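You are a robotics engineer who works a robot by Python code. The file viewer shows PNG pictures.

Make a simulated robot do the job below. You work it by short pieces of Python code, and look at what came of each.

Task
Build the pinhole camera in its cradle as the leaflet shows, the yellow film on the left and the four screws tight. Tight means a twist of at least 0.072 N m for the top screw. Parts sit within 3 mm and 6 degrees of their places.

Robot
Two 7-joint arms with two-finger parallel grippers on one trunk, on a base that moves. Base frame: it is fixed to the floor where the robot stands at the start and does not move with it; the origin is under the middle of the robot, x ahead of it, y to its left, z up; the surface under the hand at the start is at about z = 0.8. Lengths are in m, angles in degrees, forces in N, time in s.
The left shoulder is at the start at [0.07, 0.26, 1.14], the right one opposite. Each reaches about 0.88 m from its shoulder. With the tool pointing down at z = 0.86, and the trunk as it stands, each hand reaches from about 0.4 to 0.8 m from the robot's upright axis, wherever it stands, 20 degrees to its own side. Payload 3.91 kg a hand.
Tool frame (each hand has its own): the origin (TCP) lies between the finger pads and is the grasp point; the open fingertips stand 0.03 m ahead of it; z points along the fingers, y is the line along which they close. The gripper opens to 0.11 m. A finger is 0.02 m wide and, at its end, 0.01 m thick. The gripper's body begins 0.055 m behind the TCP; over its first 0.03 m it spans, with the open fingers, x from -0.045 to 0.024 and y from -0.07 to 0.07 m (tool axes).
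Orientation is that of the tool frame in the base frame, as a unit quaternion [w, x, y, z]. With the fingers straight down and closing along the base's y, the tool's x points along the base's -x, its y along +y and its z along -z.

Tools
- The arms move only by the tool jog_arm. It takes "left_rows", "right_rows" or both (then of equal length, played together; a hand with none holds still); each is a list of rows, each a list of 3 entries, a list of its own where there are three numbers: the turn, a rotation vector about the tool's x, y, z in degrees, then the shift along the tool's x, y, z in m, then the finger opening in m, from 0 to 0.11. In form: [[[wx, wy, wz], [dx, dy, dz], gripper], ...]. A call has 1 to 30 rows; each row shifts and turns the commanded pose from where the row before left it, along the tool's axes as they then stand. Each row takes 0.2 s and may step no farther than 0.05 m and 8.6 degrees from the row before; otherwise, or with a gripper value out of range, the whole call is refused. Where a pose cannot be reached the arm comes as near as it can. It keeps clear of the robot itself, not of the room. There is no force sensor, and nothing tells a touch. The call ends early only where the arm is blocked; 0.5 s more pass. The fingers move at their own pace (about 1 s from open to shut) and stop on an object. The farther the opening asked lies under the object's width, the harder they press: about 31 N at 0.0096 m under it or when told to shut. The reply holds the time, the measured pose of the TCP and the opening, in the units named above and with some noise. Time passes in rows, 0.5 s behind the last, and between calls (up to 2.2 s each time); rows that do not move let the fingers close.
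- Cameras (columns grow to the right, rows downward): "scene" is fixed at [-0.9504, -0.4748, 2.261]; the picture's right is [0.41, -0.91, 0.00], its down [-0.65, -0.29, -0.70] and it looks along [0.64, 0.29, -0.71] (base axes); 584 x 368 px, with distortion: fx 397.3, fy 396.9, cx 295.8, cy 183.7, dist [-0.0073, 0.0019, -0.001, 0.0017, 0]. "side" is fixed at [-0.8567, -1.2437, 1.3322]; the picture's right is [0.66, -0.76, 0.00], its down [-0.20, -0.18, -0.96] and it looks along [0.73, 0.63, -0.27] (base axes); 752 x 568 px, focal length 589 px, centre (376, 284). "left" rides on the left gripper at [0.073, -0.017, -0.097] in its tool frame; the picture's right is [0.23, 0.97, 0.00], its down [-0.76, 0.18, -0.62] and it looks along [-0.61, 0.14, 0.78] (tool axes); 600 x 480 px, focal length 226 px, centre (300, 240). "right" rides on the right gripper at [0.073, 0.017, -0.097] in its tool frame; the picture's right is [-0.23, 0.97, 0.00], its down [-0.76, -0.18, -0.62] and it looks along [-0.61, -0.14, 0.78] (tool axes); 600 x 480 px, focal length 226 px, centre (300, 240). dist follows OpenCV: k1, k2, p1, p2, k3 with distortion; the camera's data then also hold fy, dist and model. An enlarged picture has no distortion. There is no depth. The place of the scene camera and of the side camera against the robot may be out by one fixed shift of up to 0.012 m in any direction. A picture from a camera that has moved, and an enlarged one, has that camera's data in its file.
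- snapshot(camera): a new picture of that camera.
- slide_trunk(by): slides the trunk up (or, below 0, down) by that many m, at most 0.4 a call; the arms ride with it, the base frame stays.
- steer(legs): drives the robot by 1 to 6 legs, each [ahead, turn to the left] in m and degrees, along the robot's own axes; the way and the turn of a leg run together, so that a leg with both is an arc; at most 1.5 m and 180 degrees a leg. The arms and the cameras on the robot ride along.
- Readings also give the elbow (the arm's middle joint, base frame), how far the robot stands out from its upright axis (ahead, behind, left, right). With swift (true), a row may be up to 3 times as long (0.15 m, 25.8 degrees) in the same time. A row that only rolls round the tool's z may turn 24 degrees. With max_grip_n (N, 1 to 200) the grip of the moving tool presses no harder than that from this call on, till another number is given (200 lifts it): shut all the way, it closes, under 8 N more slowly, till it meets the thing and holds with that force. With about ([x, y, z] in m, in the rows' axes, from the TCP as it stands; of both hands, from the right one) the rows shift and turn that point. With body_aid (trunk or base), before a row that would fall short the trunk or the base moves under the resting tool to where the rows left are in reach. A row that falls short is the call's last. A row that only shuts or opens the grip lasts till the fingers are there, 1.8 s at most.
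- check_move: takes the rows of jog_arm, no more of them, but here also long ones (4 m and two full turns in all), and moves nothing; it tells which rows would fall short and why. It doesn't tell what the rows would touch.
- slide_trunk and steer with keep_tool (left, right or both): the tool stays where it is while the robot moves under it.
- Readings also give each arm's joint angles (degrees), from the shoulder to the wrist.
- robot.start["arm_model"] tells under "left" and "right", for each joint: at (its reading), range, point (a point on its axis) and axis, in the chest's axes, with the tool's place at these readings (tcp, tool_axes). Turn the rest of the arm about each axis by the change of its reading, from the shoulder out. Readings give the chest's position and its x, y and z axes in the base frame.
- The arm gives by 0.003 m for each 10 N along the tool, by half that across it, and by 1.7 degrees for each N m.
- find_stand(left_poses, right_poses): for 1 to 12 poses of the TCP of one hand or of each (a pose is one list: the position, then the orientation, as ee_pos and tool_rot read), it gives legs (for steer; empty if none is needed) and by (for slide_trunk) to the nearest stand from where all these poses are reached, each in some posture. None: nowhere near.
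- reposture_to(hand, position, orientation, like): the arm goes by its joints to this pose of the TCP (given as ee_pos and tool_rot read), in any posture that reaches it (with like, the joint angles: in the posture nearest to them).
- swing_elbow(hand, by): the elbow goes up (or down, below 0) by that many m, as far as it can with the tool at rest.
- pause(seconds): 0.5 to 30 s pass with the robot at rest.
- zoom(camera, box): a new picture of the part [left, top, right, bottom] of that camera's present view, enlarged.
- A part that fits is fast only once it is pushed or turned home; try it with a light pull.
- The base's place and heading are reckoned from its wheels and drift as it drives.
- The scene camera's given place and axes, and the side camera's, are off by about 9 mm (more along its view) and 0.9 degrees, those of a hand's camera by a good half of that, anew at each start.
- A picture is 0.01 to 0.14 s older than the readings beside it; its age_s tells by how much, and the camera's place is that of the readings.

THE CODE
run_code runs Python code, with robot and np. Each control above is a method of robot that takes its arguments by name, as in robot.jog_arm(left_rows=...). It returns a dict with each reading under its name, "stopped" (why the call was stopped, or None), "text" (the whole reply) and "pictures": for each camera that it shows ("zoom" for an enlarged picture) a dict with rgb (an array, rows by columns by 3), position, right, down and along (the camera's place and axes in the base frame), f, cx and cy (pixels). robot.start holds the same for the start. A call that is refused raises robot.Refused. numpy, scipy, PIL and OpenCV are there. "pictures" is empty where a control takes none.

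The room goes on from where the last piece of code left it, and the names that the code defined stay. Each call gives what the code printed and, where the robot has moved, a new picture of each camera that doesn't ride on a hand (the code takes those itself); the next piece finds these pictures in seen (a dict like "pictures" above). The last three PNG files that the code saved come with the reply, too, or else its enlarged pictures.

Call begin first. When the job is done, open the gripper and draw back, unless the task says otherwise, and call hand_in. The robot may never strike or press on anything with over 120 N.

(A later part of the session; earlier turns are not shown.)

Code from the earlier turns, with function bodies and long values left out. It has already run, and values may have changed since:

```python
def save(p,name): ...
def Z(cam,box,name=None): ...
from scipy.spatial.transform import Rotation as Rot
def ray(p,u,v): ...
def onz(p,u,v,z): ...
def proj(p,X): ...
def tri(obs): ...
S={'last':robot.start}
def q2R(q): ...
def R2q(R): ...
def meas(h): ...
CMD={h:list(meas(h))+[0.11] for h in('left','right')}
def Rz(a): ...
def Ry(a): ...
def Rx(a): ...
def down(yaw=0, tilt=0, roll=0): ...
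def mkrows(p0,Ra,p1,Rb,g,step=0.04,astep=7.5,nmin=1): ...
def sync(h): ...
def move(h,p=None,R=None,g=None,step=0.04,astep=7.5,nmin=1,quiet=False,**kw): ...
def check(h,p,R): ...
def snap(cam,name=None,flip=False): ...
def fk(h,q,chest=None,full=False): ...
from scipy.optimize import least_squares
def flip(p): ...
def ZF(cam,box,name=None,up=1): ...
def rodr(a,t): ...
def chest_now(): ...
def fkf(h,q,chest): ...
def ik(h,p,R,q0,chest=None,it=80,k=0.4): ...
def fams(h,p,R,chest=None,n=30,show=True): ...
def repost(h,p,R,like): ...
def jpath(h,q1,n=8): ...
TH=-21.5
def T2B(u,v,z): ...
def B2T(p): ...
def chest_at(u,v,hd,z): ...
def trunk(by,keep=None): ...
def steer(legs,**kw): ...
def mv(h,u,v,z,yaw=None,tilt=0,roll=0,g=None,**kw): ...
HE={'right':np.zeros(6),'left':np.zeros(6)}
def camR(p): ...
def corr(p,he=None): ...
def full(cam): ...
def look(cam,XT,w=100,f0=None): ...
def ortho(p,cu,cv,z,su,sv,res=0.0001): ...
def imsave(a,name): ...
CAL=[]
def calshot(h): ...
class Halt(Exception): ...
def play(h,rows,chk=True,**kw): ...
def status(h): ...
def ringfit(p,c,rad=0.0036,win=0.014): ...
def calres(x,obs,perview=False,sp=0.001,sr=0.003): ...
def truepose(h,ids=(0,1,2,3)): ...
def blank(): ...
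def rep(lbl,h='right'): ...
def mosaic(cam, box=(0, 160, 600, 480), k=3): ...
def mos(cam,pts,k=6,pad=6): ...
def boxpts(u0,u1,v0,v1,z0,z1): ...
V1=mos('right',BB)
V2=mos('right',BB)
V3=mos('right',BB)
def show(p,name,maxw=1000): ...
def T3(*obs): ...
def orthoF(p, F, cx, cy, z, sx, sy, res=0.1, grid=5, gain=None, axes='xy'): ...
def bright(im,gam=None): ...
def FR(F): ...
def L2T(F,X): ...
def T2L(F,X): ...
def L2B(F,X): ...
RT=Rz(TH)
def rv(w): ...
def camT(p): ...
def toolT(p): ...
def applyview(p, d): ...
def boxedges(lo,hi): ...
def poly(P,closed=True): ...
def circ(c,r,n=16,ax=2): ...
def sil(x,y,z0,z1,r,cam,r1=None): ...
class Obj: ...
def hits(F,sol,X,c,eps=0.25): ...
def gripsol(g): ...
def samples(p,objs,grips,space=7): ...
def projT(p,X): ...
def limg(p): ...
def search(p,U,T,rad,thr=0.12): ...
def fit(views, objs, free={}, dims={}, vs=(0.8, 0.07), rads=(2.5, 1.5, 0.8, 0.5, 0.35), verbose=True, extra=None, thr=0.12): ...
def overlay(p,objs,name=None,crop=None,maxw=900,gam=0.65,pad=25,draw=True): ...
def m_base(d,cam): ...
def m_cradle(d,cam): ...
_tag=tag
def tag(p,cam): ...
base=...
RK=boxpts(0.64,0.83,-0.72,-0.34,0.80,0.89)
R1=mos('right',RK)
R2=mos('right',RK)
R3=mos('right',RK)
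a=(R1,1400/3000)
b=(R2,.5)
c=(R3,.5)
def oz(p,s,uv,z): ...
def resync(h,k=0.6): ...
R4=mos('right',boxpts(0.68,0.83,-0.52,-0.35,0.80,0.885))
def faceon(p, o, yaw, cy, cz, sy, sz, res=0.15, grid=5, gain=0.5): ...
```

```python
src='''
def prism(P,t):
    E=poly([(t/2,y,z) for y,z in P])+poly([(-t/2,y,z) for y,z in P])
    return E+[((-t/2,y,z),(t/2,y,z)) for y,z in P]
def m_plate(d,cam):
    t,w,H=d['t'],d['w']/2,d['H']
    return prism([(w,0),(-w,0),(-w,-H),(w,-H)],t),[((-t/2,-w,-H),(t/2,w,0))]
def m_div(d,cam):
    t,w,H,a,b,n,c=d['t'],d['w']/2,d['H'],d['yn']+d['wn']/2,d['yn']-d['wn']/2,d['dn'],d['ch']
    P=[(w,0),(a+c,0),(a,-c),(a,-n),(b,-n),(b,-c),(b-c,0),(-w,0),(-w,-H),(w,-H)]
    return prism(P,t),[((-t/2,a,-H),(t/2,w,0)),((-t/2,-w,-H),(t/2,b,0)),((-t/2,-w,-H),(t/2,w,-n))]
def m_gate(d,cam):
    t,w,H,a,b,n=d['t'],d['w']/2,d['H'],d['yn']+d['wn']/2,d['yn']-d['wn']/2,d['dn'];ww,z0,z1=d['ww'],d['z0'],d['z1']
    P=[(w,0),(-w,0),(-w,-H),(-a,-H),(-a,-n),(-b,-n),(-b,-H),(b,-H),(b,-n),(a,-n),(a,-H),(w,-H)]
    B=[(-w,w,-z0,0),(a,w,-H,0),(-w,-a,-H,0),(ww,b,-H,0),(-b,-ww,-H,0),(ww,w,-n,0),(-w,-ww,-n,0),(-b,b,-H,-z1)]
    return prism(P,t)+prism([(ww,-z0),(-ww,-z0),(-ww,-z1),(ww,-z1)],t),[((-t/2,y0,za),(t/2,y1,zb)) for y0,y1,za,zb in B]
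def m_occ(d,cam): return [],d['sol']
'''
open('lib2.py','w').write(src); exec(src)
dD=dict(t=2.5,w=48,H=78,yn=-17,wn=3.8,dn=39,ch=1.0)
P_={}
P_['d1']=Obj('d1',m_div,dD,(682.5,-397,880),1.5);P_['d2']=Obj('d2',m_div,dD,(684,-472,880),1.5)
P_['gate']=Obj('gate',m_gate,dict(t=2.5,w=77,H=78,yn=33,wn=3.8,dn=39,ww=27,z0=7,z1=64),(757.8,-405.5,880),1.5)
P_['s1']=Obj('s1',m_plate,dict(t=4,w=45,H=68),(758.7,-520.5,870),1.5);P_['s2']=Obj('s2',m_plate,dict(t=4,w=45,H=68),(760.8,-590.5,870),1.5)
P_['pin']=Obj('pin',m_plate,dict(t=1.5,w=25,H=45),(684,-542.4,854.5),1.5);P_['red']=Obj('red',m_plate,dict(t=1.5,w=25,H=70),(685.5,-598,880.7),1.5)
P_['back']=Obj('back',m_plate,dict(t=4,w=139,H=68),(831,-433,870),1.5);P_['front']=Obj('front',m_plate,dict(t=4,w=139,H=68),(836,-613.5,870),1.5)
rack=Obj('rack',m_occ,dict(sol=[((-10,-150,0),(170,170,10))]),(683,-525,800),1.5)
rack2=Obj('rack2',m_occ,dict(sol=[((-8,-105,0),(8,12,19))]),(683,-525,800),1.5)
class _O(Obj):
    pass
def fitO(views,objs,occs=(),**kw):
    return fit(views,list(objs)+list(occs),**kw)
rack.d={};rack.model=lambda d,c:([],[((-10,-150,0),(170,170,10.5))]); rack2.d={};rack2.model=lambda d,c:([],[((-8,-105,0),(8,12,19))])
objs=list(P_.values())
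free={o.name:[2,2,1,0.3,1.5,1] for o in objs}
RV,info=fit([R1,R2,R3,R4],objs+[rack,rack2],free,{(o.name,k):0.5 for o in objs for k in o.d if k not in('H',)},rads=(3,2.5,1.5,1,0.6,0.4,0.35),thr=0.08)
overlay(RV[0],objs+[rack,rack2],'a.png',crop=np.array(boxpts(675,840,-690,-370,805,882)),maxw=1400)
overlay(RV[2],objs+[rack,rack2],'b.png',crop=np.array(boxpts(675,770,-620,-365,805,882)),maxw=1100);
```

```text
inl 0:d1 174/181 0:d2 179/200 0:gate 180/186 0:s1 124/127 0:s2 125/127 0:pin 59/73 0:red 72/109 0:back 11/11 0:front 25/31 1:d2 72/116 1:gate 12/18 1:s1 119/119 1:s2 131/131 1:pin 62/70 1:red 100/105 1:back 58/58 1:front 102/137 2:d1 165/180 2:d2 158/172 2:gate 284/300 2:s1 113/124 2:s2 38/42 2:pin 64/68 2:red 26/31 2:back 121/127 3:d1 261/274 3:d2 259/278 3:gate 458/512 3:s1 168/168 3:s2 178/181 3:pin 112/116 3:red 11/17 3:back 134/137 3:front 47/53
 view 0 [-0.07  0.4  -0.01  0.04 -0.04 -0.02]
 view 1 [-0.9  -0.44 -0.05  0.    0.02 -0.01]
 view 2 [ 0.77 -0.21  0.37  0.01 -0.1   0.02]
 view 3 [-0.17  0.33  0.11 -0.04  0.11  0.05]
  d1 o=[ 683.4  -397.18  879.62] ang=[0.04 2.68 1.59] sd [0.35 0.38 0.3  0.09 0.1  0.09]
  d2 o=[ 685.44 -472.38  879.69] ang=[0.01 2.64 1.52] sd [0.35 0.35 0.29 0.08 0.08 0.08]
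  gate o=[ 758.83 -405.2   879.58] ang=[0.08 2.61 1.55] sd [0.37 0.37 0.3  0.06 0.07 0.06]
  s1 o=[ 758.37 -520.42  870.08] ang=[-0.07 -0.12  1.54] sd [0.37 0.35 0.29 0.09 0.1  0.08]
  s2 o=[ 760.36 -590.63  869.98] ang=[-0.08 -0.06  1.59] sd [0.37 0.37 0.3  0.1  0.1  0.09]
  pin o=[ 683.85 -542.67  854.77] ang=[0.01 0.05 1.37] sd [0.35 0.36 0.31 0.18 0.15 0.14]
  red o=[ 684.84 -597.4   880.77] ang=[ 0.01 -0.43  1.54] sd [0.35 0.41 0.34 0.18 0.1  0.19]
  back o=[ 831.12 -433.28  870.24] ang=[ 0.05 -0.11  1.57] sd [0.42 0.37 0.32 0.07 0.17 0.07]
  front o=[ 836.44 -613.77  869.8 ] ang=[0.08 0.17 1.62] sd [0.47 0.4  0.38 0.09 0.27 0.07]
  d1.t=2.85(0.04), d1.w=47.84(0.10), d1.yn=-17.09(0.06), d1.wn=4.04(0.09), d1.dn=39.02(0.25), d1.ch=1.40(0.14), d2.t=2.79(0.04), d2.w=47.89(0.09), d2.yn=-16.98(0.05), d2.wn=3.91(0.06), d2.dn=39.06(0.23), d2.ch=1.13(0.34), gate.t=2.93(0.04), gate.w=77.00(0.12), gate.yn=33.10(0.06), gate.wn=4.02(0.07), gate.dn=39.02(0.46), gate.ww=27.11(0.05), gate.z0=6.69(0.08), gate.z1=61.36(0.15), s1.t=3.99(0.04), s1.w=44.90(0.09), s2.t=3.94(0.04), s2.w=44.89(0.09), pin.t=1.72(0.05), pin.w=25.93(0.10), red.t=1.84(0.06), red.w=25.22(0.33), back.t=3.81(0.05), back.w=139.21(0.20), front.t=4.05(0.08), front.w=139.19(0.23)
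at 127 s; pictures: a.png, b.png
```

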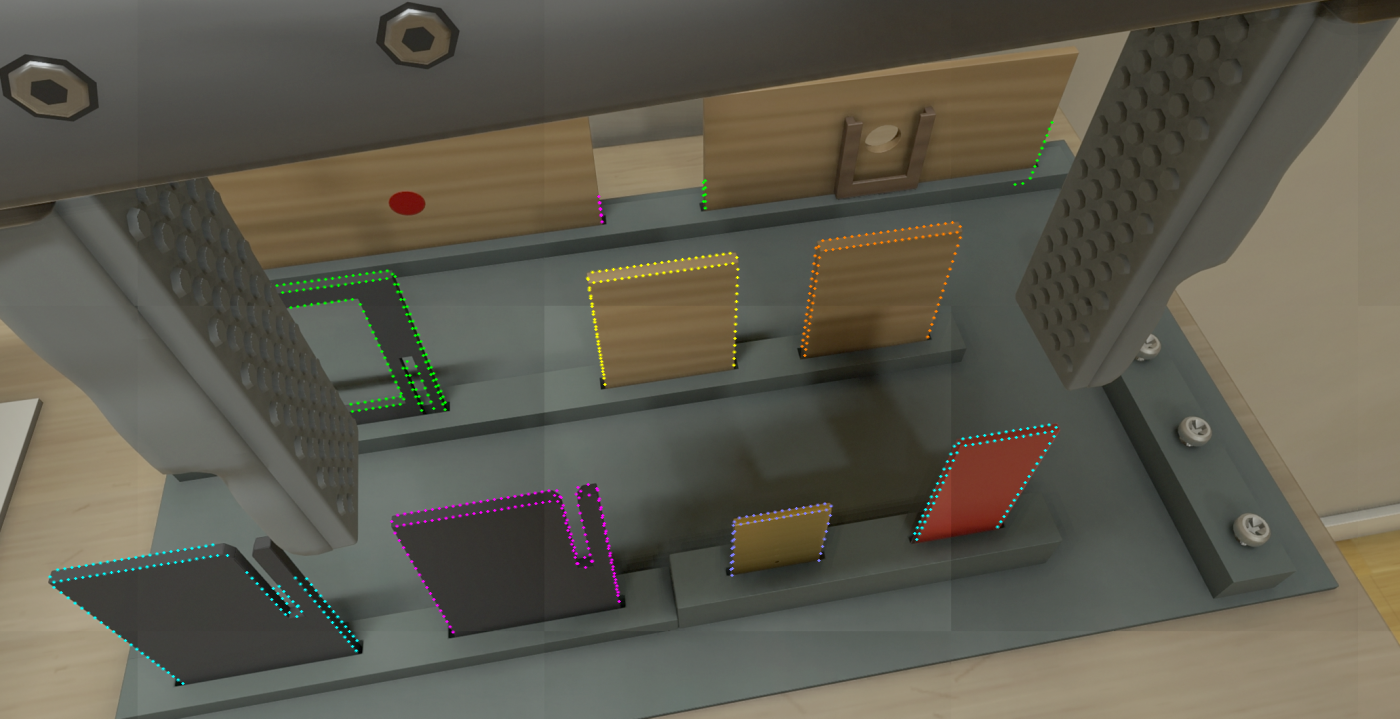

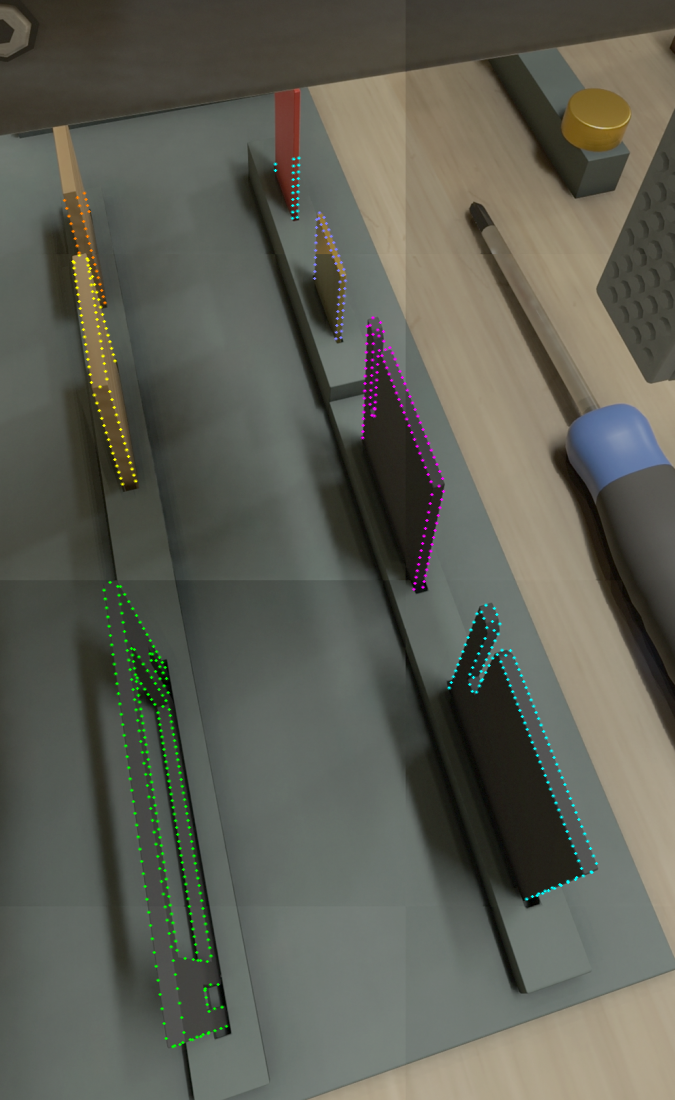

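```python
for k in('d1','d2'): P_[k].d.update(t=2.9,w=48,yn=-17,wn=4,dn=39,ch=1.3)
P_['gate'].d.update(t=2.9,w=77,yn=33,wn=4,dn=39,ww=27.1,z0=6.7,z1=61.3)
for k in('s1','s2'): P_[k].d.update(t=4,w=45)
for k in('back','front'): P_[k].d.update(t=4,w=139.1)
# where the body's edge lies in the tool frame
f0=full('right'); c,C=camT(f0); tp,tR=toolT(f0)
print('cam in tool',(c-tp)@tR)
for uv in [(122,226),(300,200),(480,174)]:
    o,d=ray(f0,*uv); o=(RT.T@o*1000-tp)@tR; d=(RT.T@d)@tR; print(o+d*(-55-o[2])/d[2])
for uv in [(215,308),(395,270),(379,249)]:
    o,d=ray(f0,*uv); o=(RT.T@o*1000-tp)@tR; d=(RT.T@d)@tR; y=55*np.sign(d[1]); print('finger',o+d*(y-o[1])/d[1])
cradle=Obj('cradle',m_cradle,dict(hx=53,hy=103,h=15.7,px=37,py=84,zf=4,sx=45.1,sy=95.25,sz=15.7,sr=3.75),(497.9,-153.5,800),1.61)
cv=[]
for k,cs in enumerate(CAL):
    for p in cs:
        q=corr(p); q['grp']=k; cv.append(q)
import io,contextlib
CV,info=fit(cv,[cradle],{'cradle':[1,1,0.01,0.01,0.01,0.5]},{('cradle',k):2 for k in cradle.d},rads=(3,2,1.5,1,0.6,0.4),verbose=False)
print(cradle,{k:round(v,2) for k,v in cradle.d.items()})
imsave(np.hstack([overlay(CV[i],[cradle],maxw=450) for i in(6,28,29)]),'a.png')
```

```text
cam in tool [ 71.7168  19.2232 -97.3048]
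[ 23.0094  54.7561 -55.    ]
[ 23.8953   8.137  -55.    ]
[ 25.1369 -50.0339 -55.    ]
finger [10.9284 55.     26.1168]
finger [ 12.8194 -55.      23.7418]
finger [ -7.1504 -55.      27.8199]
cradle o=[ 498.27 -151.19  800.  ] ang=[0.   0.   1.63] {'hx': np.float64(57.98), 'hy': np.float64(110.71), 'h': np.float64(0.04), 'px': np.float64(38.86), 'py': np.float64(88.46), 'zf': np.float64(-7.94), 'sx': np.float64(47.55), 'sy': np.float64(100.47), 'sz': np.float64(0.67), 'sr': np.float64(3.94)}
at 127 s; pictures: a.png
```

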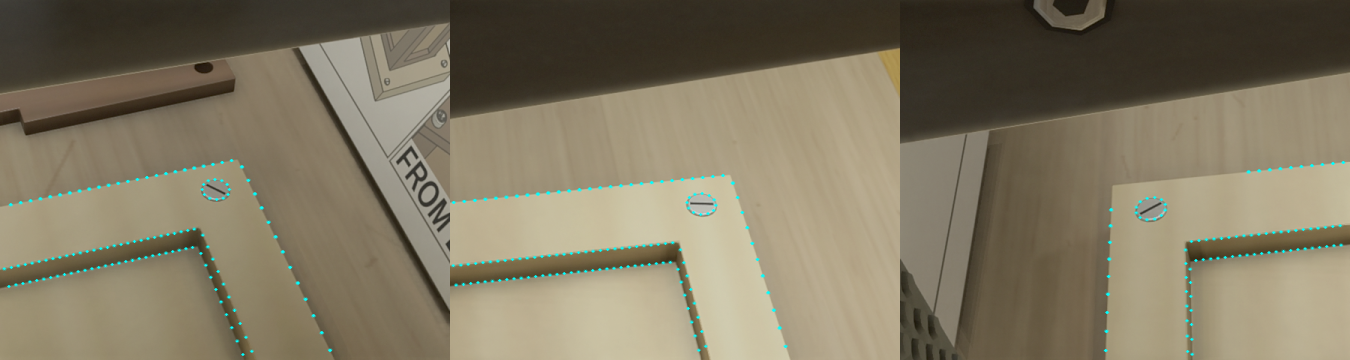

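```python
def m_cradle(d,cam):
    hx,hy,h,px,py,zf=[d[k] for k in('hx','hy','h','px','py','zf')]
    E=poly([(hx,hy,h),(-hx,hy,h),(-hx,-hy,h),(hx,-hy,h)])+poly([(px,py,h),(-px,py,h),(-px,-py,h),(px,-py,h)])
    if d.get('floor',1): E+=poly([(px,py,zf),(-px,py,zf),(-px,-py,zf),(px,-py,zf)])
    for sx in(1,-1):
        for sy in(1,-1): E+=circ((sx*d['sx'],sy*d['sy'],d['sz']),d['sr'],12)
    sol=[((px,-hy,0),(hx,hy,h)),((-hx,-hy,0),(-px,hy,h)),((-hx,py,0),(hx,hy,h)),((-hx,-hy,0),(hx,-py,h))]
    return E,sol
cradle=Obj('cradle',m_cradle,dict(hx=55,hy=105,h=15.5,px=36.85,py=83.9,zf=8,sx=45.1,sy=95.25,sz=15.9,sr=3.75),(497.9,-153.5,800),1.61)
CV,info=fit(cv,[cradle],{'cradle':[1,1,0.01,0.01,0.01,0.5]},{('cradle',k):1 for k in cradle.d},rads=(2.5,1.5,1,0.6,0.4),verbose=False)
print(cradle,{k:round(float(v),2) for k,v in cradle.d.items()})
print(info['x'][:72].reshape(-1,6).round(2))
def gripsol(g):
    h=g/2
    return [((-47,-74,-85),(25.5,74,-54)),((-47,-80,-200),(30,80,-85)),((-12,h-0.3,-55),(13,h+12,30)),((-12,-h-12,-55),(13,-h+0.3,30)),((-13,h,-55),(13,h+18,8)),((-13,-h-18,-55),(13,-h,8))]
for yaw,P,tl in [(-90,(0.49,-0.02,1.0),0),(-60,(0.45,-0.02,0.98),10),(-30,(0.42,-0.08,0.98),10),(0,(0.42,-0.15,0.98),0),(-130,(0.49,-0.1,0.98),0),(-180,(0.47,-0.15,0.98),0)]:
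    print(yaw,ik('left',T2B(*P),down(TH+yaw,tl),S['last']['left_joint angles']))
```

```text
cradle o=[ 497.95 -153.55  800.  ] ang=[ 0.   -0.    1.62] {'hx': 55.06, 'hy': 105.15, 'h': 15.36, 'px': 36.9, 'py': 84.03, 'zf': 7.78, 'sx': 45.15, 'sy': 95.46, 'sz': 15.91, 'sr': 3.74}
[[-0.81 -0.22 -0.03 -0.04  0.01  0.02]
 [ 0.91 -0.34  0.04 -0.02 -0.03 -0.01]
 [-0.52  1.28  0.15  0.03  0.02  0.08]
 [-0.21 -0.04  0.45 -0.01  0.02 -0.  ]
 [ 0.78  0.43 -1.12 -0.05 -0.    0.02]
 [-0.17 -0.1  -0.06  0.    0.02 -0.  ]
 [ 0.49 -0.97  0.2  -0.01 -0.01 -0.02]
 [-0.08 -0.11  0.25 -0.01 -0.01  0.07]
 [-0.74 -0.12  0.02 -0.01  0.02 -0.04]
 [-0.13  0.28  0.8   0.02  0.   -0.06]
 [ 0.43  0.2  -0.47 -0.   -0.02 -0.02]
 [ 0.01 -0.27 -0.01  0.    0.02 -0.03]]
-90 (array([  99.2053,   -2.8022, -118.9543,   94.5761,  -60.0526,    6.9247,   75.1931]), 1.2412670766236366e-16, 20.197817356877835)
-60 (array([  93.7236,    7.065 , -115.6894,  107.9694,  -55.2346,   -6.9512,  106.5901]), 2.7755575615628914e-17, 28.76539867251256)
-30 (array([  93.0475,   -3.5491, -114.169 ,  112.891 ,  -61.5652,  -15.2504,  151.8992]), 0.0, 19.450887842215202)
0 (array([ 80.5817, -14.3403, -97.7445,  94.7525, -84.    ,  -9.6039, 172.    ]), 0.030102893687672213, 0.0)
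-130 (array([  94.3745,  -13.096 , -115.7995,   86.5612,  -63.5038,    5.8029,   38.388 ]), 1.3597399555105182e-16, 9.903951483459277)
-180 (array([  92.7954,  -18.7004, -113.0133,   85.7769,  -66.3525,    4.3528,   -6.8095]), 2.2887833992611187e-16, 4.299580762048013)
at 127 s; pictures: none, as the robot has not moved
```

```python
SC=[L2T(cradle.F,(sx*45.15,sy*95.46,15.9))/1000 for sx,sy in[(-1,-1),(1,-1),(1,1),(-1,1)]]
sync('left'); CALR=CAL; CAL=[]
mv('left',0.47,0.05,1.15,-60,10)
for (u,v,z,yw,tl) in [(0.47,-0.06,1.02,-60,5),(0.44,-0.11,0.96,-30,5),(0.48,-0.10,0.95,-90,0),(0.48,-0.08,0.94,-130,0),(0.47,-0.09,0.97,-170,0),(0.47,-0.08,1.03,-120,-10),(0.49,-0.08,0.93,-90,20),(0.49,-0.05,1.0,-80,10)]:
    try: mv('left',u,v,z,yw,tl); resync('left',.3); calshot('left')
    except Halt as e: print(str(e)[:150])
OBS=[]
for k,c in enumerate(CAL):
    row=[]
    for i in range(4):
        uv,s,X=ringfit(c[i],SC[i],0.0037); row.append(round(s,2))
        if s>0.1: OBS.append((k,i,c[i],uv))
    print(k,row)
P0=np.array(SC).ravel()
def f(x): return np.r_[calres(np.r_[x[:6],(P0.reshape(4,3)+x[6:9]).ravel(),x[9:]],OBS,True,0.0006,0.001),x[6:9]/0.001*0.05]
s3=least_squares(f,np.zeros(9+6*len(CAL)),x_scale=0.001,loss='soft_l1',f_scale=0.2)
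print(s3.x[:3]*1000,np.degrees(s3.x[3:6]),s3.x[6:9]*1000,'rms',np.sqrt(np.mean(s3.fun[:2*len(OBS)]**2)))
for d in s3.x[9:].reshape(-1,6): print((B2T(d[:3])*1000).round(2),np.degrees(B2T(d[3:])).round(2))
blank()
```

```text
l T [ 471.5   46.6 1150.4] err [ 1.5 -3.4  0.4] rot [ 0.05 -0.12  0.22] g 110.1 J [119, 16, -118, 111, -52, 17, 106]
l T [ 474.4  -64.6 1019.5] err [ 4.4 -4.6 -0.5] rot [ 0.12 -0.16  0.03] g 110.1 J [105, -6, -121, 101, -51, 6, 115]
l T [ 441.7 -112.3  959.9] err [ 1.7 -2.3 -0.1] rot [ 0.02  0.14 -0.35] g 110.1 J [93, -12, -118, 100, -59, -6, 148]
l T [ 481.2 -100.4  950.1] err [ 1.2 -0.4  0.1] rot [-0.06 -0.09  0.06] g 110.1 J [92, -14, -120, 86, -59, 3, 79]
l T [480.  -80.7 940.9] err [-0.  -0.7  0.9] rot [-0.13  0.19 -0.15] g 110.1 J [91, -12, -122, 87, -57, 3, 38]
l T [470.8 -89.6 969.3] err [ 0.8  0.4 -0.7] rot [-0.    0.   -0.21] g 110.1 J [96, -13, -122, 92, -56, 5, 3]
l T [ 470.6  -79.9 1030.3] err [0.6 0.1 0.3] rot [-0.09  0.1   0.45] g 110.1 J [101, -14, -113, 97, -72, 3, 58]
l T [489.6 -80.6 930. ] err [-0.4 -0.6  0. ] rot [-0.31  0.03 -0.03] g 110.1 J [81, 4, -108, 88, -53, 1, 61]
l T [ 488.8  -50.1 1000. ] err [-1.2 -0.1  0. ] rot [-0.05 -0.24 -0.3 ] g 110.1 J [91, 3, -106, 96, -64, 1, 80]
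0 [0.05, 0.14, 0.23, 0.29]
1 [0.07, 0.14, 0.18, 0.11]
2 [0.18, 0.17, 0.12, 0.14]
3 [0.17, 0.04, 0.18, 0.24]
4 [0.19, 0.21, 0.24, 0.26]
5 [0.15, 0.19, 0.28, 0.27]
6 [0.12, 0.1, 0.19, 0.24]
7 [0.16, 0.13, 0.23, 0.24]
[ 4.2696  3.6445 -9.9041] [-0.1905  0.471  -0.2229] [-0.7722  0.6035  0.4823] rms 0.030647924491895424
[-0.25 -1.17  0.15] [-0.05  0.03 -0.02]
[0.68 0.21 0.79] [ 0.02 -0.04  0.03]
[-1.65 -0.14 -0.4 ] [ 0.    0.08 -0.04]
[ 0.34 -0.09 -1.07] [ 0.06 -0.03 -0.07]
[ 0.07 -0.58  0.72] [-0.04 -0.07  0.13]
[-0.14  0.33  0.05] [-0.07 -0.02 -0.03]
[ 0.82  0.76 -0.2 ] [0.02 0.01 0.08]
[ 0.28  0.34 -0.24] [-0.04 -0.01 -0.08]
at 143 s; pictures: scene, side, z.png
```

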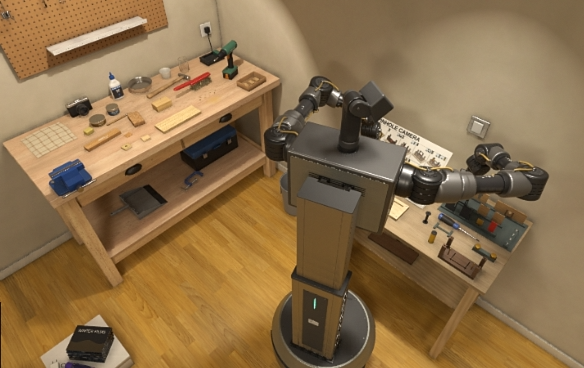

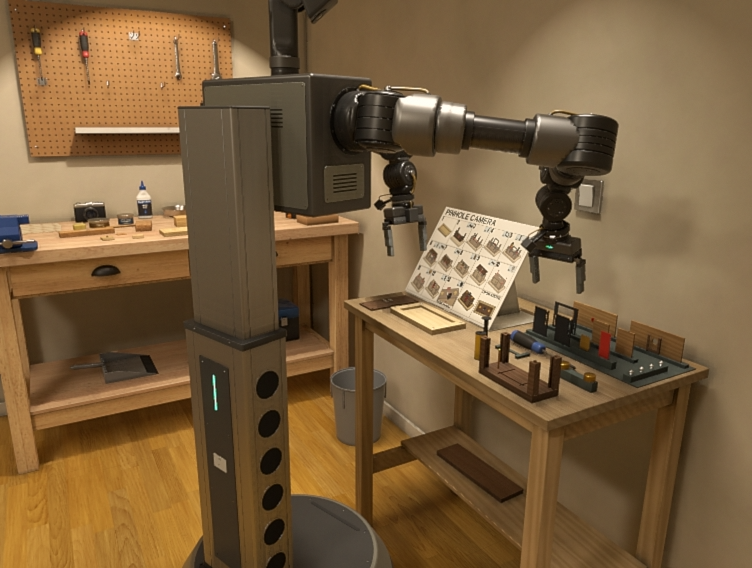

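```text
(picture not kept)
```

```python
HE['left']=s3.x[:6].copy()
def go(h,P,yaw=None,tilt=0,roll=0,g=None,rs=0.3,R=None,**kw):
    # P in T mm
    R=R if R is not None else (None if yaw is None else down(TH+yaw,tilt,roll))
    r=move(h,None if P is None else T2B(*P)/1000,R,None if g is None else g/1000,**kw)
    if rs: resync(h,rs)
    return r
def cur(h): return B2T(CMD[h][0])*1000
go('left',(420,70,960),-68,40)
go('right',(620,-500,1000),90)
go('right',(520,-560,1000),180)
go('right',(449.3,-582.1,950),271.35,g=100)
p=mos('right',L2T(base.F,boxpts(-36,36,-83,83,0,84))/1000)
V,info=fit([p],[base]); 
print(toolT(V[0])[0])
```

```text
l T [421.2  71.7 959.1] err [ 1.2  1.7 -0.9] rot [0.01 0.13 0.06] g 110.1 J [73, 42, -103, 111, -35, -2, 60]
r T [ 622.2 -501.5  998.9] err [ 2.2 -1.5 -1.1] rot [ 0.19 -0.13 -0.1 ] g 110.4 J [85, 70, -100, 107, -76, -6, 58]
r T [ 520.3 -561.4  999.4] err [ 0.3 -1.4 -0.6] rot [ 0.18 -0.32  0.3 ] g 110.4 J [80, 87, -99, 125, -74, -12, -32]
r T [ 448.3 -582.2  949.4] err [-1.  -0.1 -0.6] rot [-0.03 -0.25  0.2 ] g 100.3 J [68, 93, -103, 131, -62, -21, -127]
 inl 0:base 1211/1346
 view 0 [-0.57  0.06  1.18 -0.01  0.    0.1 ]
[ 447.7105 -582.154   950.5815]
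at 154 s; pictures: scene, side, 572_zoom.png, 573_zoom.png, 574_zoom.png
```

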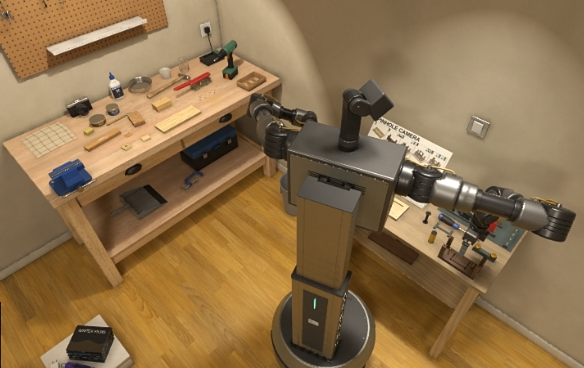

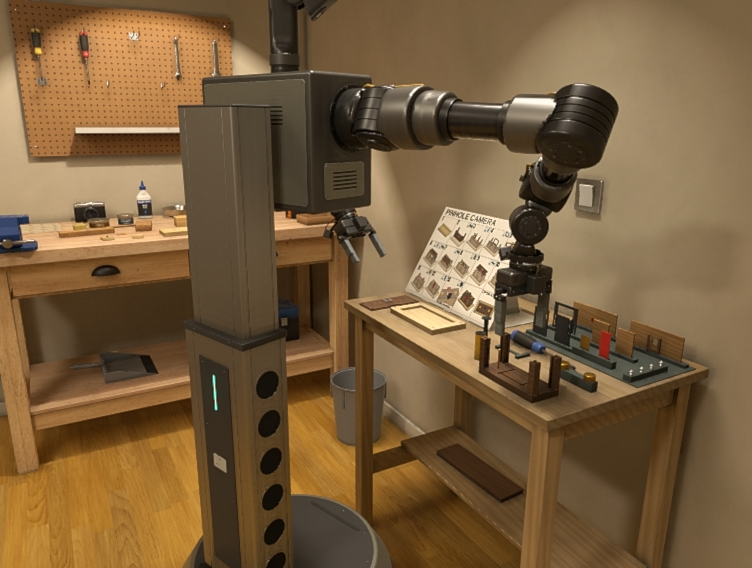

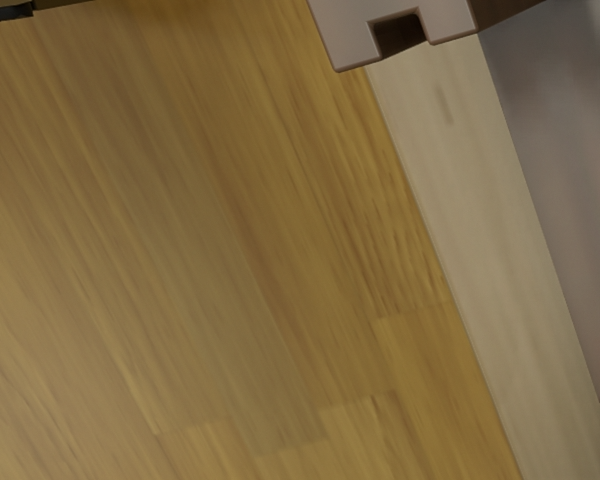

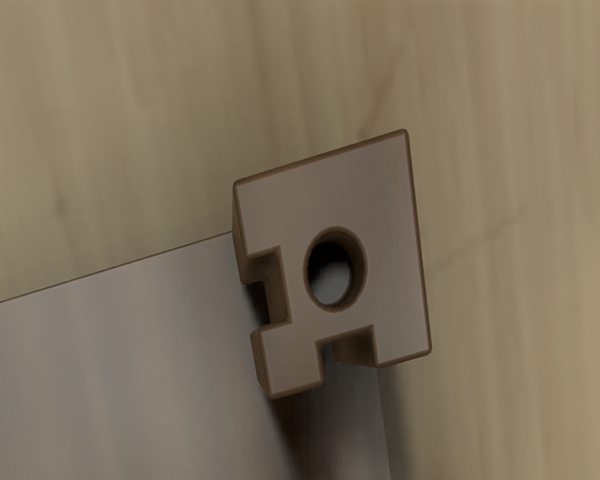

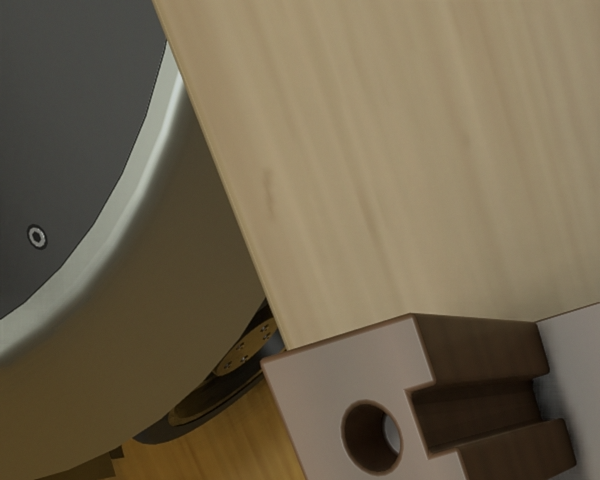

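```python
_mosaic=mosaic
def mosaic(*a,**k):
    blank(); return _mosaic(*a,**k)
def grip(h,g,n=None,rows=1):
    kw={'max_grip_n':n} if n else {}
    r=play(h,[[[0,0,0],[0,0,0],g/1000]]*rows,chk=False,**kw); print(h,'opening',round(r[h+'_opening']*1000,1)); return r
go('right',(450,-582.1,870),step=0.025)
go('right',(450,-582.1,836.5),step=0.012)
grip('right',0,rows=3)
go('right',(450,-582.1,860),step=0.008,rs=0)
Z('side',[470,320,580,415],'a.png');
```

```text
r T [ 450.5 -584.3  867.8] err [ 0.5 -2.2 -2.2] rot [-0.02 -0.18 -0.02] g 100.3 J [58, 85, -110, 120, -43, -25, -136]
r T [ 449.3 -582.4  835.9] err [-0.7 -0.3 -0.6] rot [ 0.08 -0.19 -0.01] g 100.3 J [60, 81, -118, 115, -35, -26, -138]
right opening 71.8
r T [ 449.9 -582.   859.3] err [-0.1  0.1 -0.7] rot [ 0.02  0.03 -0.01] g 71.8 J [62, 84, -116, 119, -41, -26, -136]
at 159 s; pictures: scene, side, a.png
```

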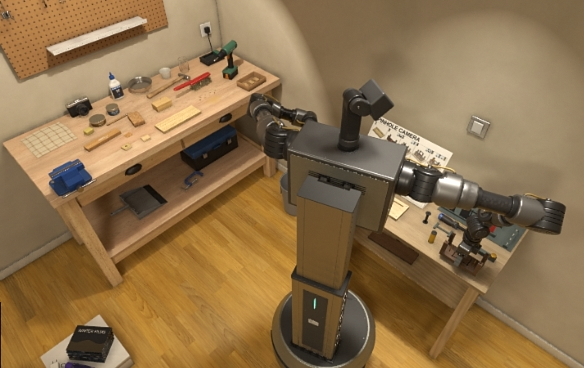

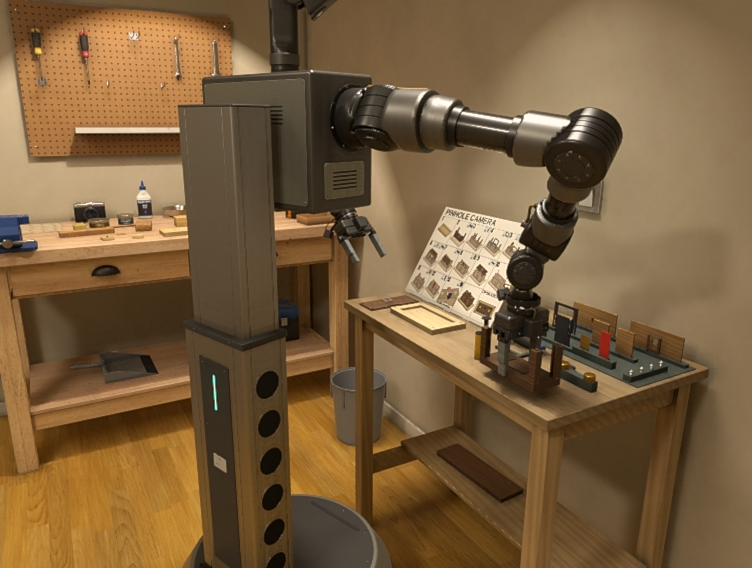

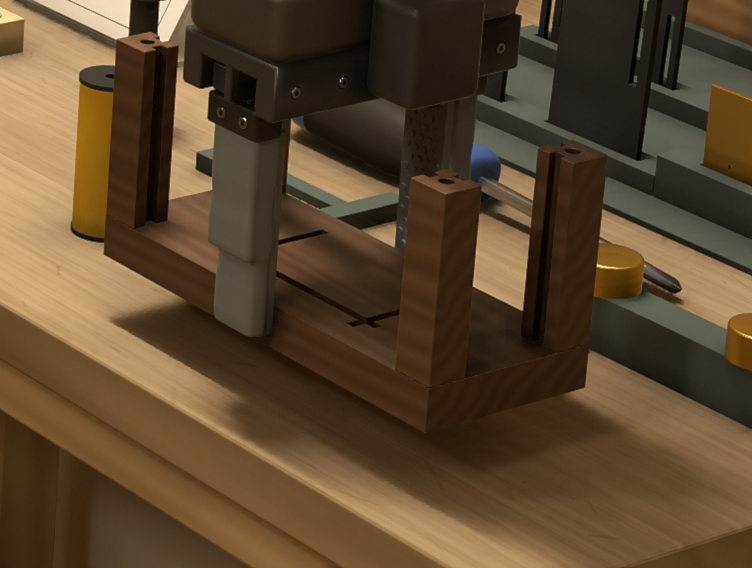

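```python
def toolnow(h):
    p,R=meas(h); return RT.T@p*1000,RT.T@R
def hold(o,tp): o.rel=((o.o-tp[0])@tp[1],tp[1].T@o.R)
def carry(o,tp): o.o=tp[0]+tp[1]@o.rel[0]; o.R=tp[1]@o.rel[1]
def toolfor(o,oo,RR):
    RR=Rz(RR) if np.isscalar(RR) else RR
    Rt=RR@o.rel[1].T; return np.array(oo,float)-Rt@o.rel[0],Rt
def goT(h,tp,**kw): return go(h,tp[0],R=RT@tp[1],**kw)
hold(base,(np.array([449.3,-582.4,836.2]),RT.T@down(TH+271.35)))
go('right',(460,-582,965),step=0.03)
go('right',(510,-400,965),180,step=0.03)
go('right',(498,-200,940),91.6,step=0.03)
goT('right',toolfor(base,(497.95,-153.55,830),1.62),step=0.02)
carry(base,toolnow('right'))
def two(pts,cams=('right','left'),k=6):
    V=[mos(c,np.array(pts)/1000,k) for c in cams]
    for p in V:
        o='left' if p['cam']=='right' else 'right'; p['other']=[(toolnow(o),S['last'][o+'_opening']*1000)]
    return V
CB=L2T(cradle.F,boxpts(-55,55,-105,105,15,15)); 
W=two(np.vstack([CB,L2T(base.F,boxpts(-36,36,-83,83,0,84))]))
cradle.d['floor']=0
V,info=fit(W,[cradle,base],{'base':[2,2,2,1,1,1]},rads=(3,2,1.5,0.8,0.5,0.35))
overlay(V[0],[cradle,base],'a.png');overlay(V[1],[cradle,base],'b.png');
```

```text
r T [ 460.1 -583.9  964.2] err [ 0.1 -1.9 -0.8] rot [ 0.02  0.03 -0.01] g 71.8 J [73, 93, -103, 130, -66, -18, -127]
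r T [ 511.7 -397.6  963.4] err [ 1.7  2.4 -1.6] rot [-0.02  0.11  0.07] g 71.8 J [85, 58, -111, 130, -72, -18, 2]
r T [ 498.4 -200.1  940.6] err [ 0.4 -0.1  0.6] rot [-0.03  0.16  0.2 ] g 71.8 J [84, 22, -112, 114, -70, -15, 110]
r T [ 497.4 -152.8  867.6] err [-0.6  0.4  1.4] rot [-0.11  0.05 -0.23] g 71.8 J [76, 15, -114, 99, -65, -17, 103]
 inl 0:cradle 64/77 0:base 1233/1374 1:cradle 184/223 1:base 557/700
 view 0 [-0.13  0.71 -0.38 -0.03 -0.02 -0.09]
 view 1 [ 0.91 -2.74 -1.22  0.03  0.05  0.01]
  base o=[ 498.46 -152.84  831.16] ang=[-0.17 -0.03  1.23] sd [0.07 0.1  0.11 0.04 0.05 0.03]
at 168 s; pictures: scene, side, z.png, a.png, b.png
```

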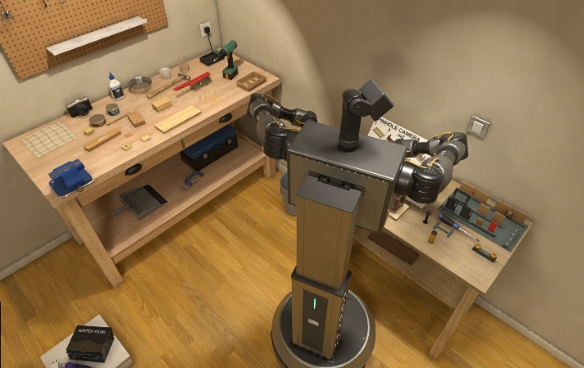

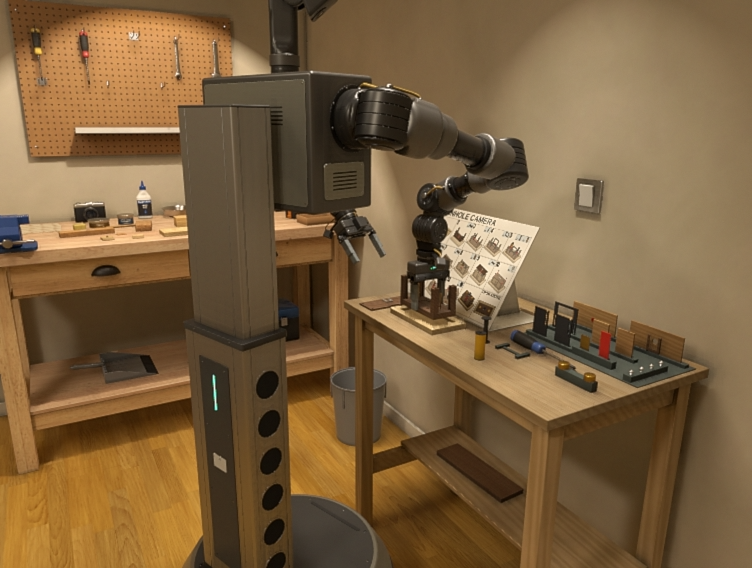

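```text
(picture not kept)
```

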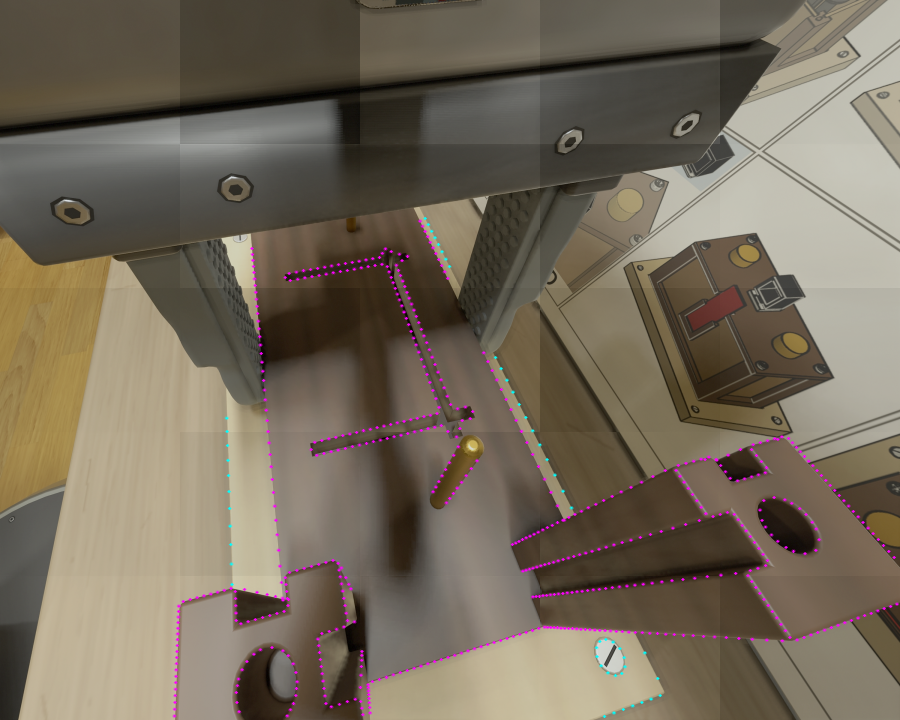

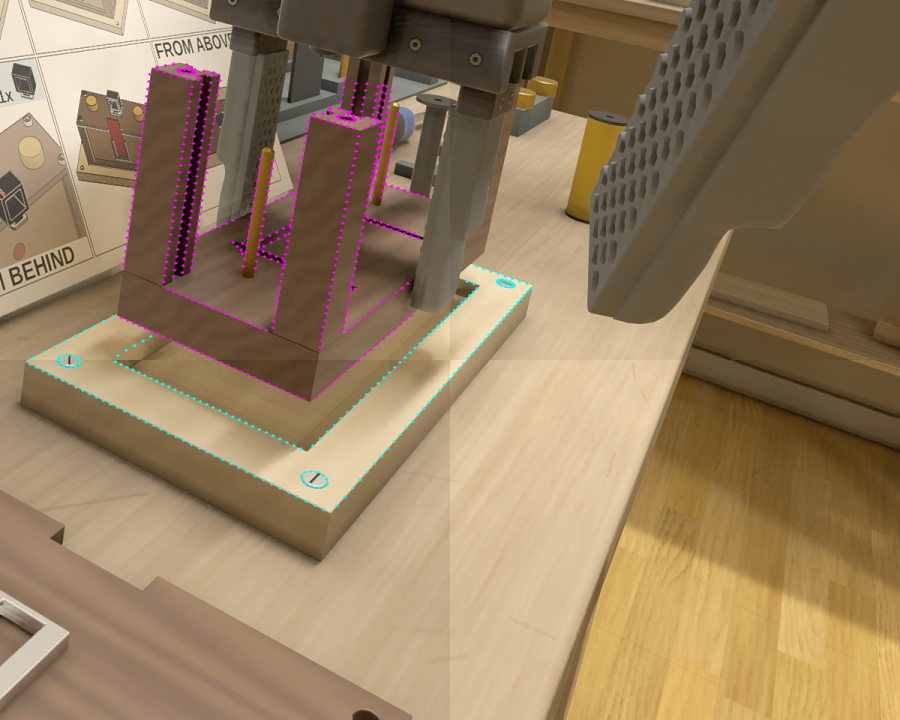

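```python
BIAS={h:[np.zeros(3),np.zeros(3),0] for h in('left','right')}
LASTV={}
def cmdT(h): return RT.T@CMD[h][0]*1000,RT.T@CMD[h][1]
def resetbias(h): BIAS[h]=[np.zeros(3),np.zeros(3),0]
def updbias(h,tp,nmax=4):
    c=cmdT(h); b=tp[0]-c[0]; w=Rot.from_matrix(tp[1]@c[1].T).as_rotvec(degrees=True); B=BIAS[h]; B[2]=min(B[2]+1,nmax); B[0]=B[0]+(b-B[0])/B[2]; B[1]=B[1]+(w-B[1])/B[2]
def other(h): return 'left' if h=='right' else 'right'
def prior(p):
    # reuse the last correction of a camera whose arm has not been told to move
    L=LASTV.get(p['cam'])
    if L is not None and np.allclose(L['cmd'][0],p['cmd'][0],atol=1e-6) and np.allclose(L['cmd'][1],p['cmd'][1],atol=1e-5):
        d=np.r_[toolT(L)[0]-toolT(p)[0],Rot.from_matrix(toolT(L)[1]@toolT(p)[1].T).as_rotvec(degrees=True)]
        if np.abs(d[:3]).max()<4: return applyview(p,d)
    return p
def views(pts,h='right',cams=('right','left'),ks=None):
    W=[]
    for c in cams:
        k=(ks or {}).get(c,4 if c==h else 6)
        p=mos(c,np.array(pts)/1000,k); p['other']=[(toolnow(other(c)),S['last'][other(c)+'_opening']*1000)]; W.append(prior(p))
    return W
def measure(o,fixed,pts,h='right',cams=('right','left'),free=None,sig=[1.5,1.5,1.5,1,1,1],held=True,bias=True,dims={},rads=(2.5,1.5,0.8,0.5,0.35),ks=None,thr=0.1):
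    global V,INFO,W
    W=views(pts,h,cams,ks)
    if held: carry(o,toolnow(h))
    fr={o.name:sig}; fr.update(free or {})
    V,INFO=fit(W,list(fixed)+[o],fr,dims,rads=rads,verbose=False,thr=thr)
    for p in V: LASTV[p['cam']]=p
    s=''
    if held and h in cams:
        tp=toolT(V[cams.index(h)]); old=o.rel; hold(o,tp)
        s=' slip %s %s dev %s'%((tp[1]@(o.rel[0]-old[0])).round(1),Rot.from_matrix(tp[1]@o.rel[1]@old[1].T@tp[1].T).as_rotvec(degrees=True).round(1),(tp[0]-cmdT(h)[0]-BIAS[h][0]).round(1))
        if bias: updbias(h,tp)
    print(rel(o),'|',' '.join('%d/%d'%INFO['q'].get((i,o.name),(0,0)) for i in range(len(V))),s)
    return V
def rel(o,ref=None):
    ref=ref or REF[0]; return '%s @%s %s'%(o.name,T2L(ref.F,o.o).round(2),Rot.from_matrix(ref.R.T@o.R).as_euler('xyz',degrees=True).round(2))
def aim(o,pl,Rl=None,h='right',ref=None,step=0.01,astep=4,quiet=True,**kw):
    # put the held object's origin at pl with rotation Rl, both in the reference's frame
    ref=ref or REF[0]; Rl=np.eye(3) if Rl is None else (Rz(Rl) if np.isscalar(Rl) else Rl)
    tp=toolfor(o,L2T(ref.F,pl),ref.R@Rl); B=BIAS[h]
    return goT(h,(tp[0]-B[0],rv(-B[1])@tp[1]),rs=0,step=step,astep=astep,quiet=quiet,**kw)
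REF=[cradle]
hold(base,toolT(V[0])); updbias('right',toolT(V[0])); LASTV['left']=V[1]
PB=np.vstack([CB,L2T(cradle.F,boxpts(-36,36,-83,0,8,60))])
for z in (22,18):
    aim(base,(0,0,z)); measure(base,[cradle],PB)
```

```text
base @[ 0.47  0.12 22.49] [-0.12 -0.02  0.13] | 775/847 485/620  slip [-1.6  1.7  0.8] [0.  0.  0.1] dev [ 2.  -1.5 -0.3]
base @[-0.15  0.42 17.48] [-0.08 -0.    0.14] | 764/846 538/650  slip [ 0.1 -0.5 -0.4] [ 0.  0. -0.] dev [-0.3  1.  -0.1]
at 169 s; pictures: scene, side, z.png
```

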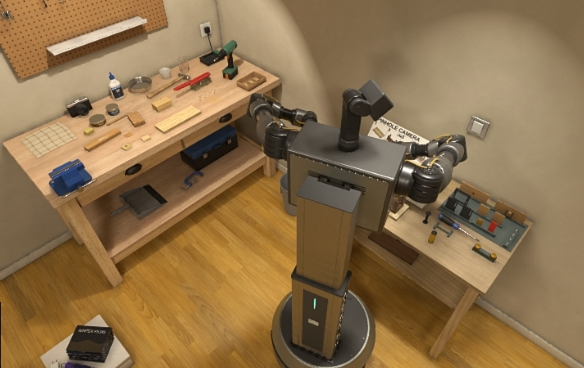

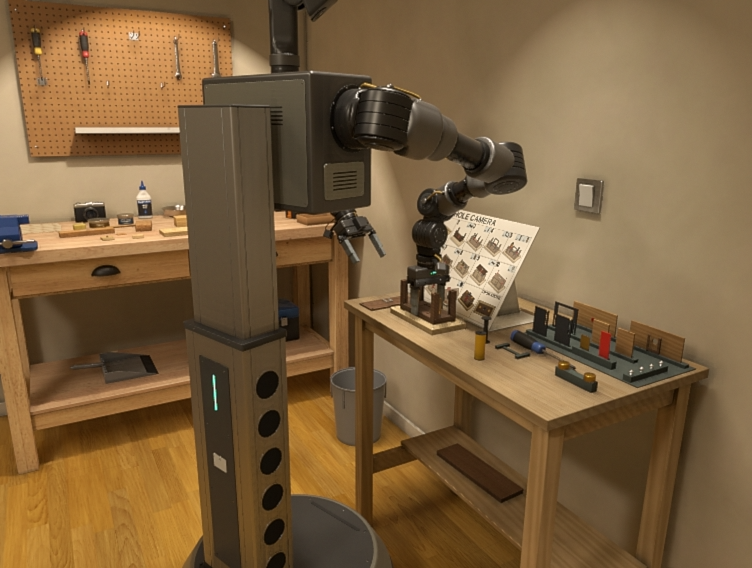

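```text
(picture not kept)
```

```python
NOM={}
for h,L in(('right',[c[0] for c in CALR]+[V1,V2,V3,R1,R2,R3,R4]),('left',[c[0] for c in CAL])):
    t=np.array([(p['pos0']-p['tool'][0])@p['tool'][1] for p in L]); Rs=Rot.from_matrix([p['tool'][1].T@p['C0'] for p in L])
    NOM[h]=(np.median(t,0),Rs.mean().as_matrix()); print(h,NOM[h][0]*1000,(t.std(0)*1000), np.degrees((Rs*Rs.mean().inv()).magnitude()).max())
print([((p['pos0']-p['tool'][0])@p['tool'][1]*1000) for p in W])
def tag(p,cam):
    q=_tag(p,cam); q['g']=S['last'][cam+'_opening']*1000
    Rt=Rot.from_matrix(q['C0']).as_matrix()@NOM[cam][1].T; q['tool']=(q['pos0']-Rt@NOM[cam][0],Rt); return q
for z in (17,12):
    aim(base,(0,0,z)); measure(base,[cradle],PB)
```

```text
right [ 72.7971  17.0562 -95.4522] [0.814  0.8329 0.7568] 0.22365114207674108
left [ 73.1733 -17.2309 -96.764 ] [1.07   0.7187 0.5762] 0.29014840443587475
[array([ 72.8979,  16.9795, -95.2615]), array([  75.8527,  -16.0183, -102.2684])]
base @[ 0.15  0.55 16.99] [-0.05  0.05  0.13] | 766/845 471/650  slip [ 0.2  0.2 -0. ] [ 0.1 -0.1 -0.1] dev [-0.   0.4  0. ]
base @[-0.17 -0.6  11.8 ] [ 0.07 -0.11  0.17] | 761/845 462/617  slip [-0. -0. -0.] [-0. -0.  0.] dev [-0.2 -0.6 -0.2]
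at 170 s; pictures: scene, side, z.png
```

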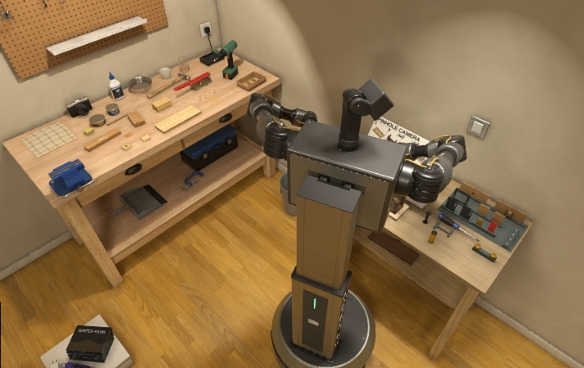

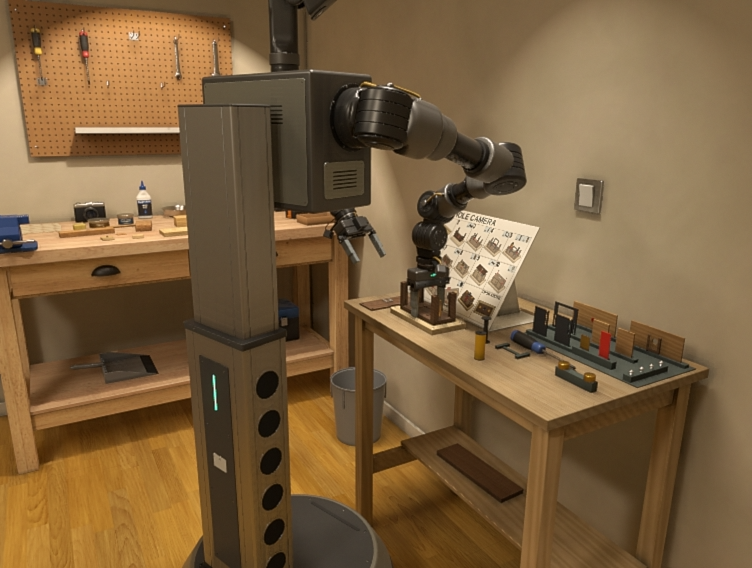

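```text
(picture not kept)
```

```python
aim(base,(0,0,9.0)); measure(base,[cradle],PB)
grip('right',90)
go('right',cur('right')+[0,0,40],step=0.015,rs=0)
base.d['bot']=0
measure(base,[cradle],np.vstack([CB,L2T(cradle.F,boxpts(-36,36,-83,83,8,92))]),held=False)
overlay(V[1],[cradle,base],'b.png',maxw=700);
```

```text
base @[-0.66  0.22 10.12] [ 0.02 -0.19  0.15] | 763/845 507/615  slip [-0. -0.  0.] [ 0.  0. -0.] dev [-0.8  0.2  1.1]
right opening 89.8
r T [ 497.2 -153.8  885.1] err [-0.6  1.   0.7] rot [-0.07 -0.21 -0.02] g 89.5 J [78, 15, -113, 101, -66, -16, 105]
base @[-0.13  0.09  7.62] [-0.02 -0.03  0.14] | 837/1017 658/797
at 172 s; pictures: scene, side, z.png, b.png
```

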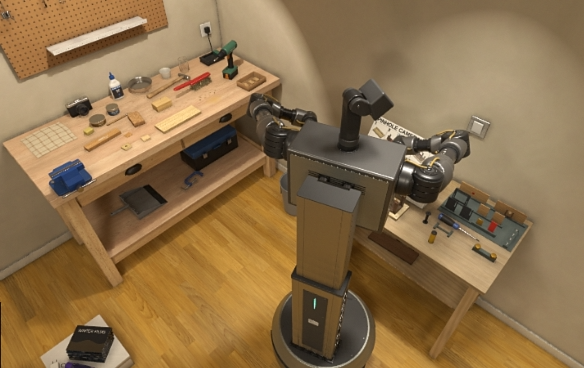

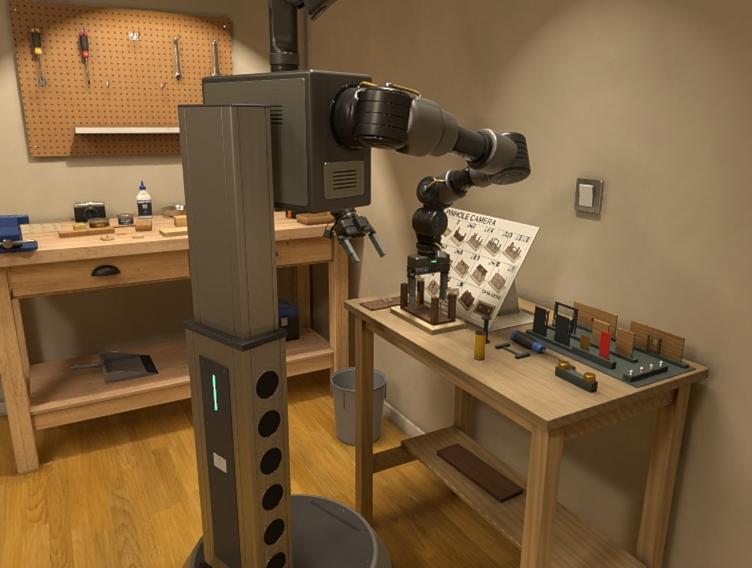

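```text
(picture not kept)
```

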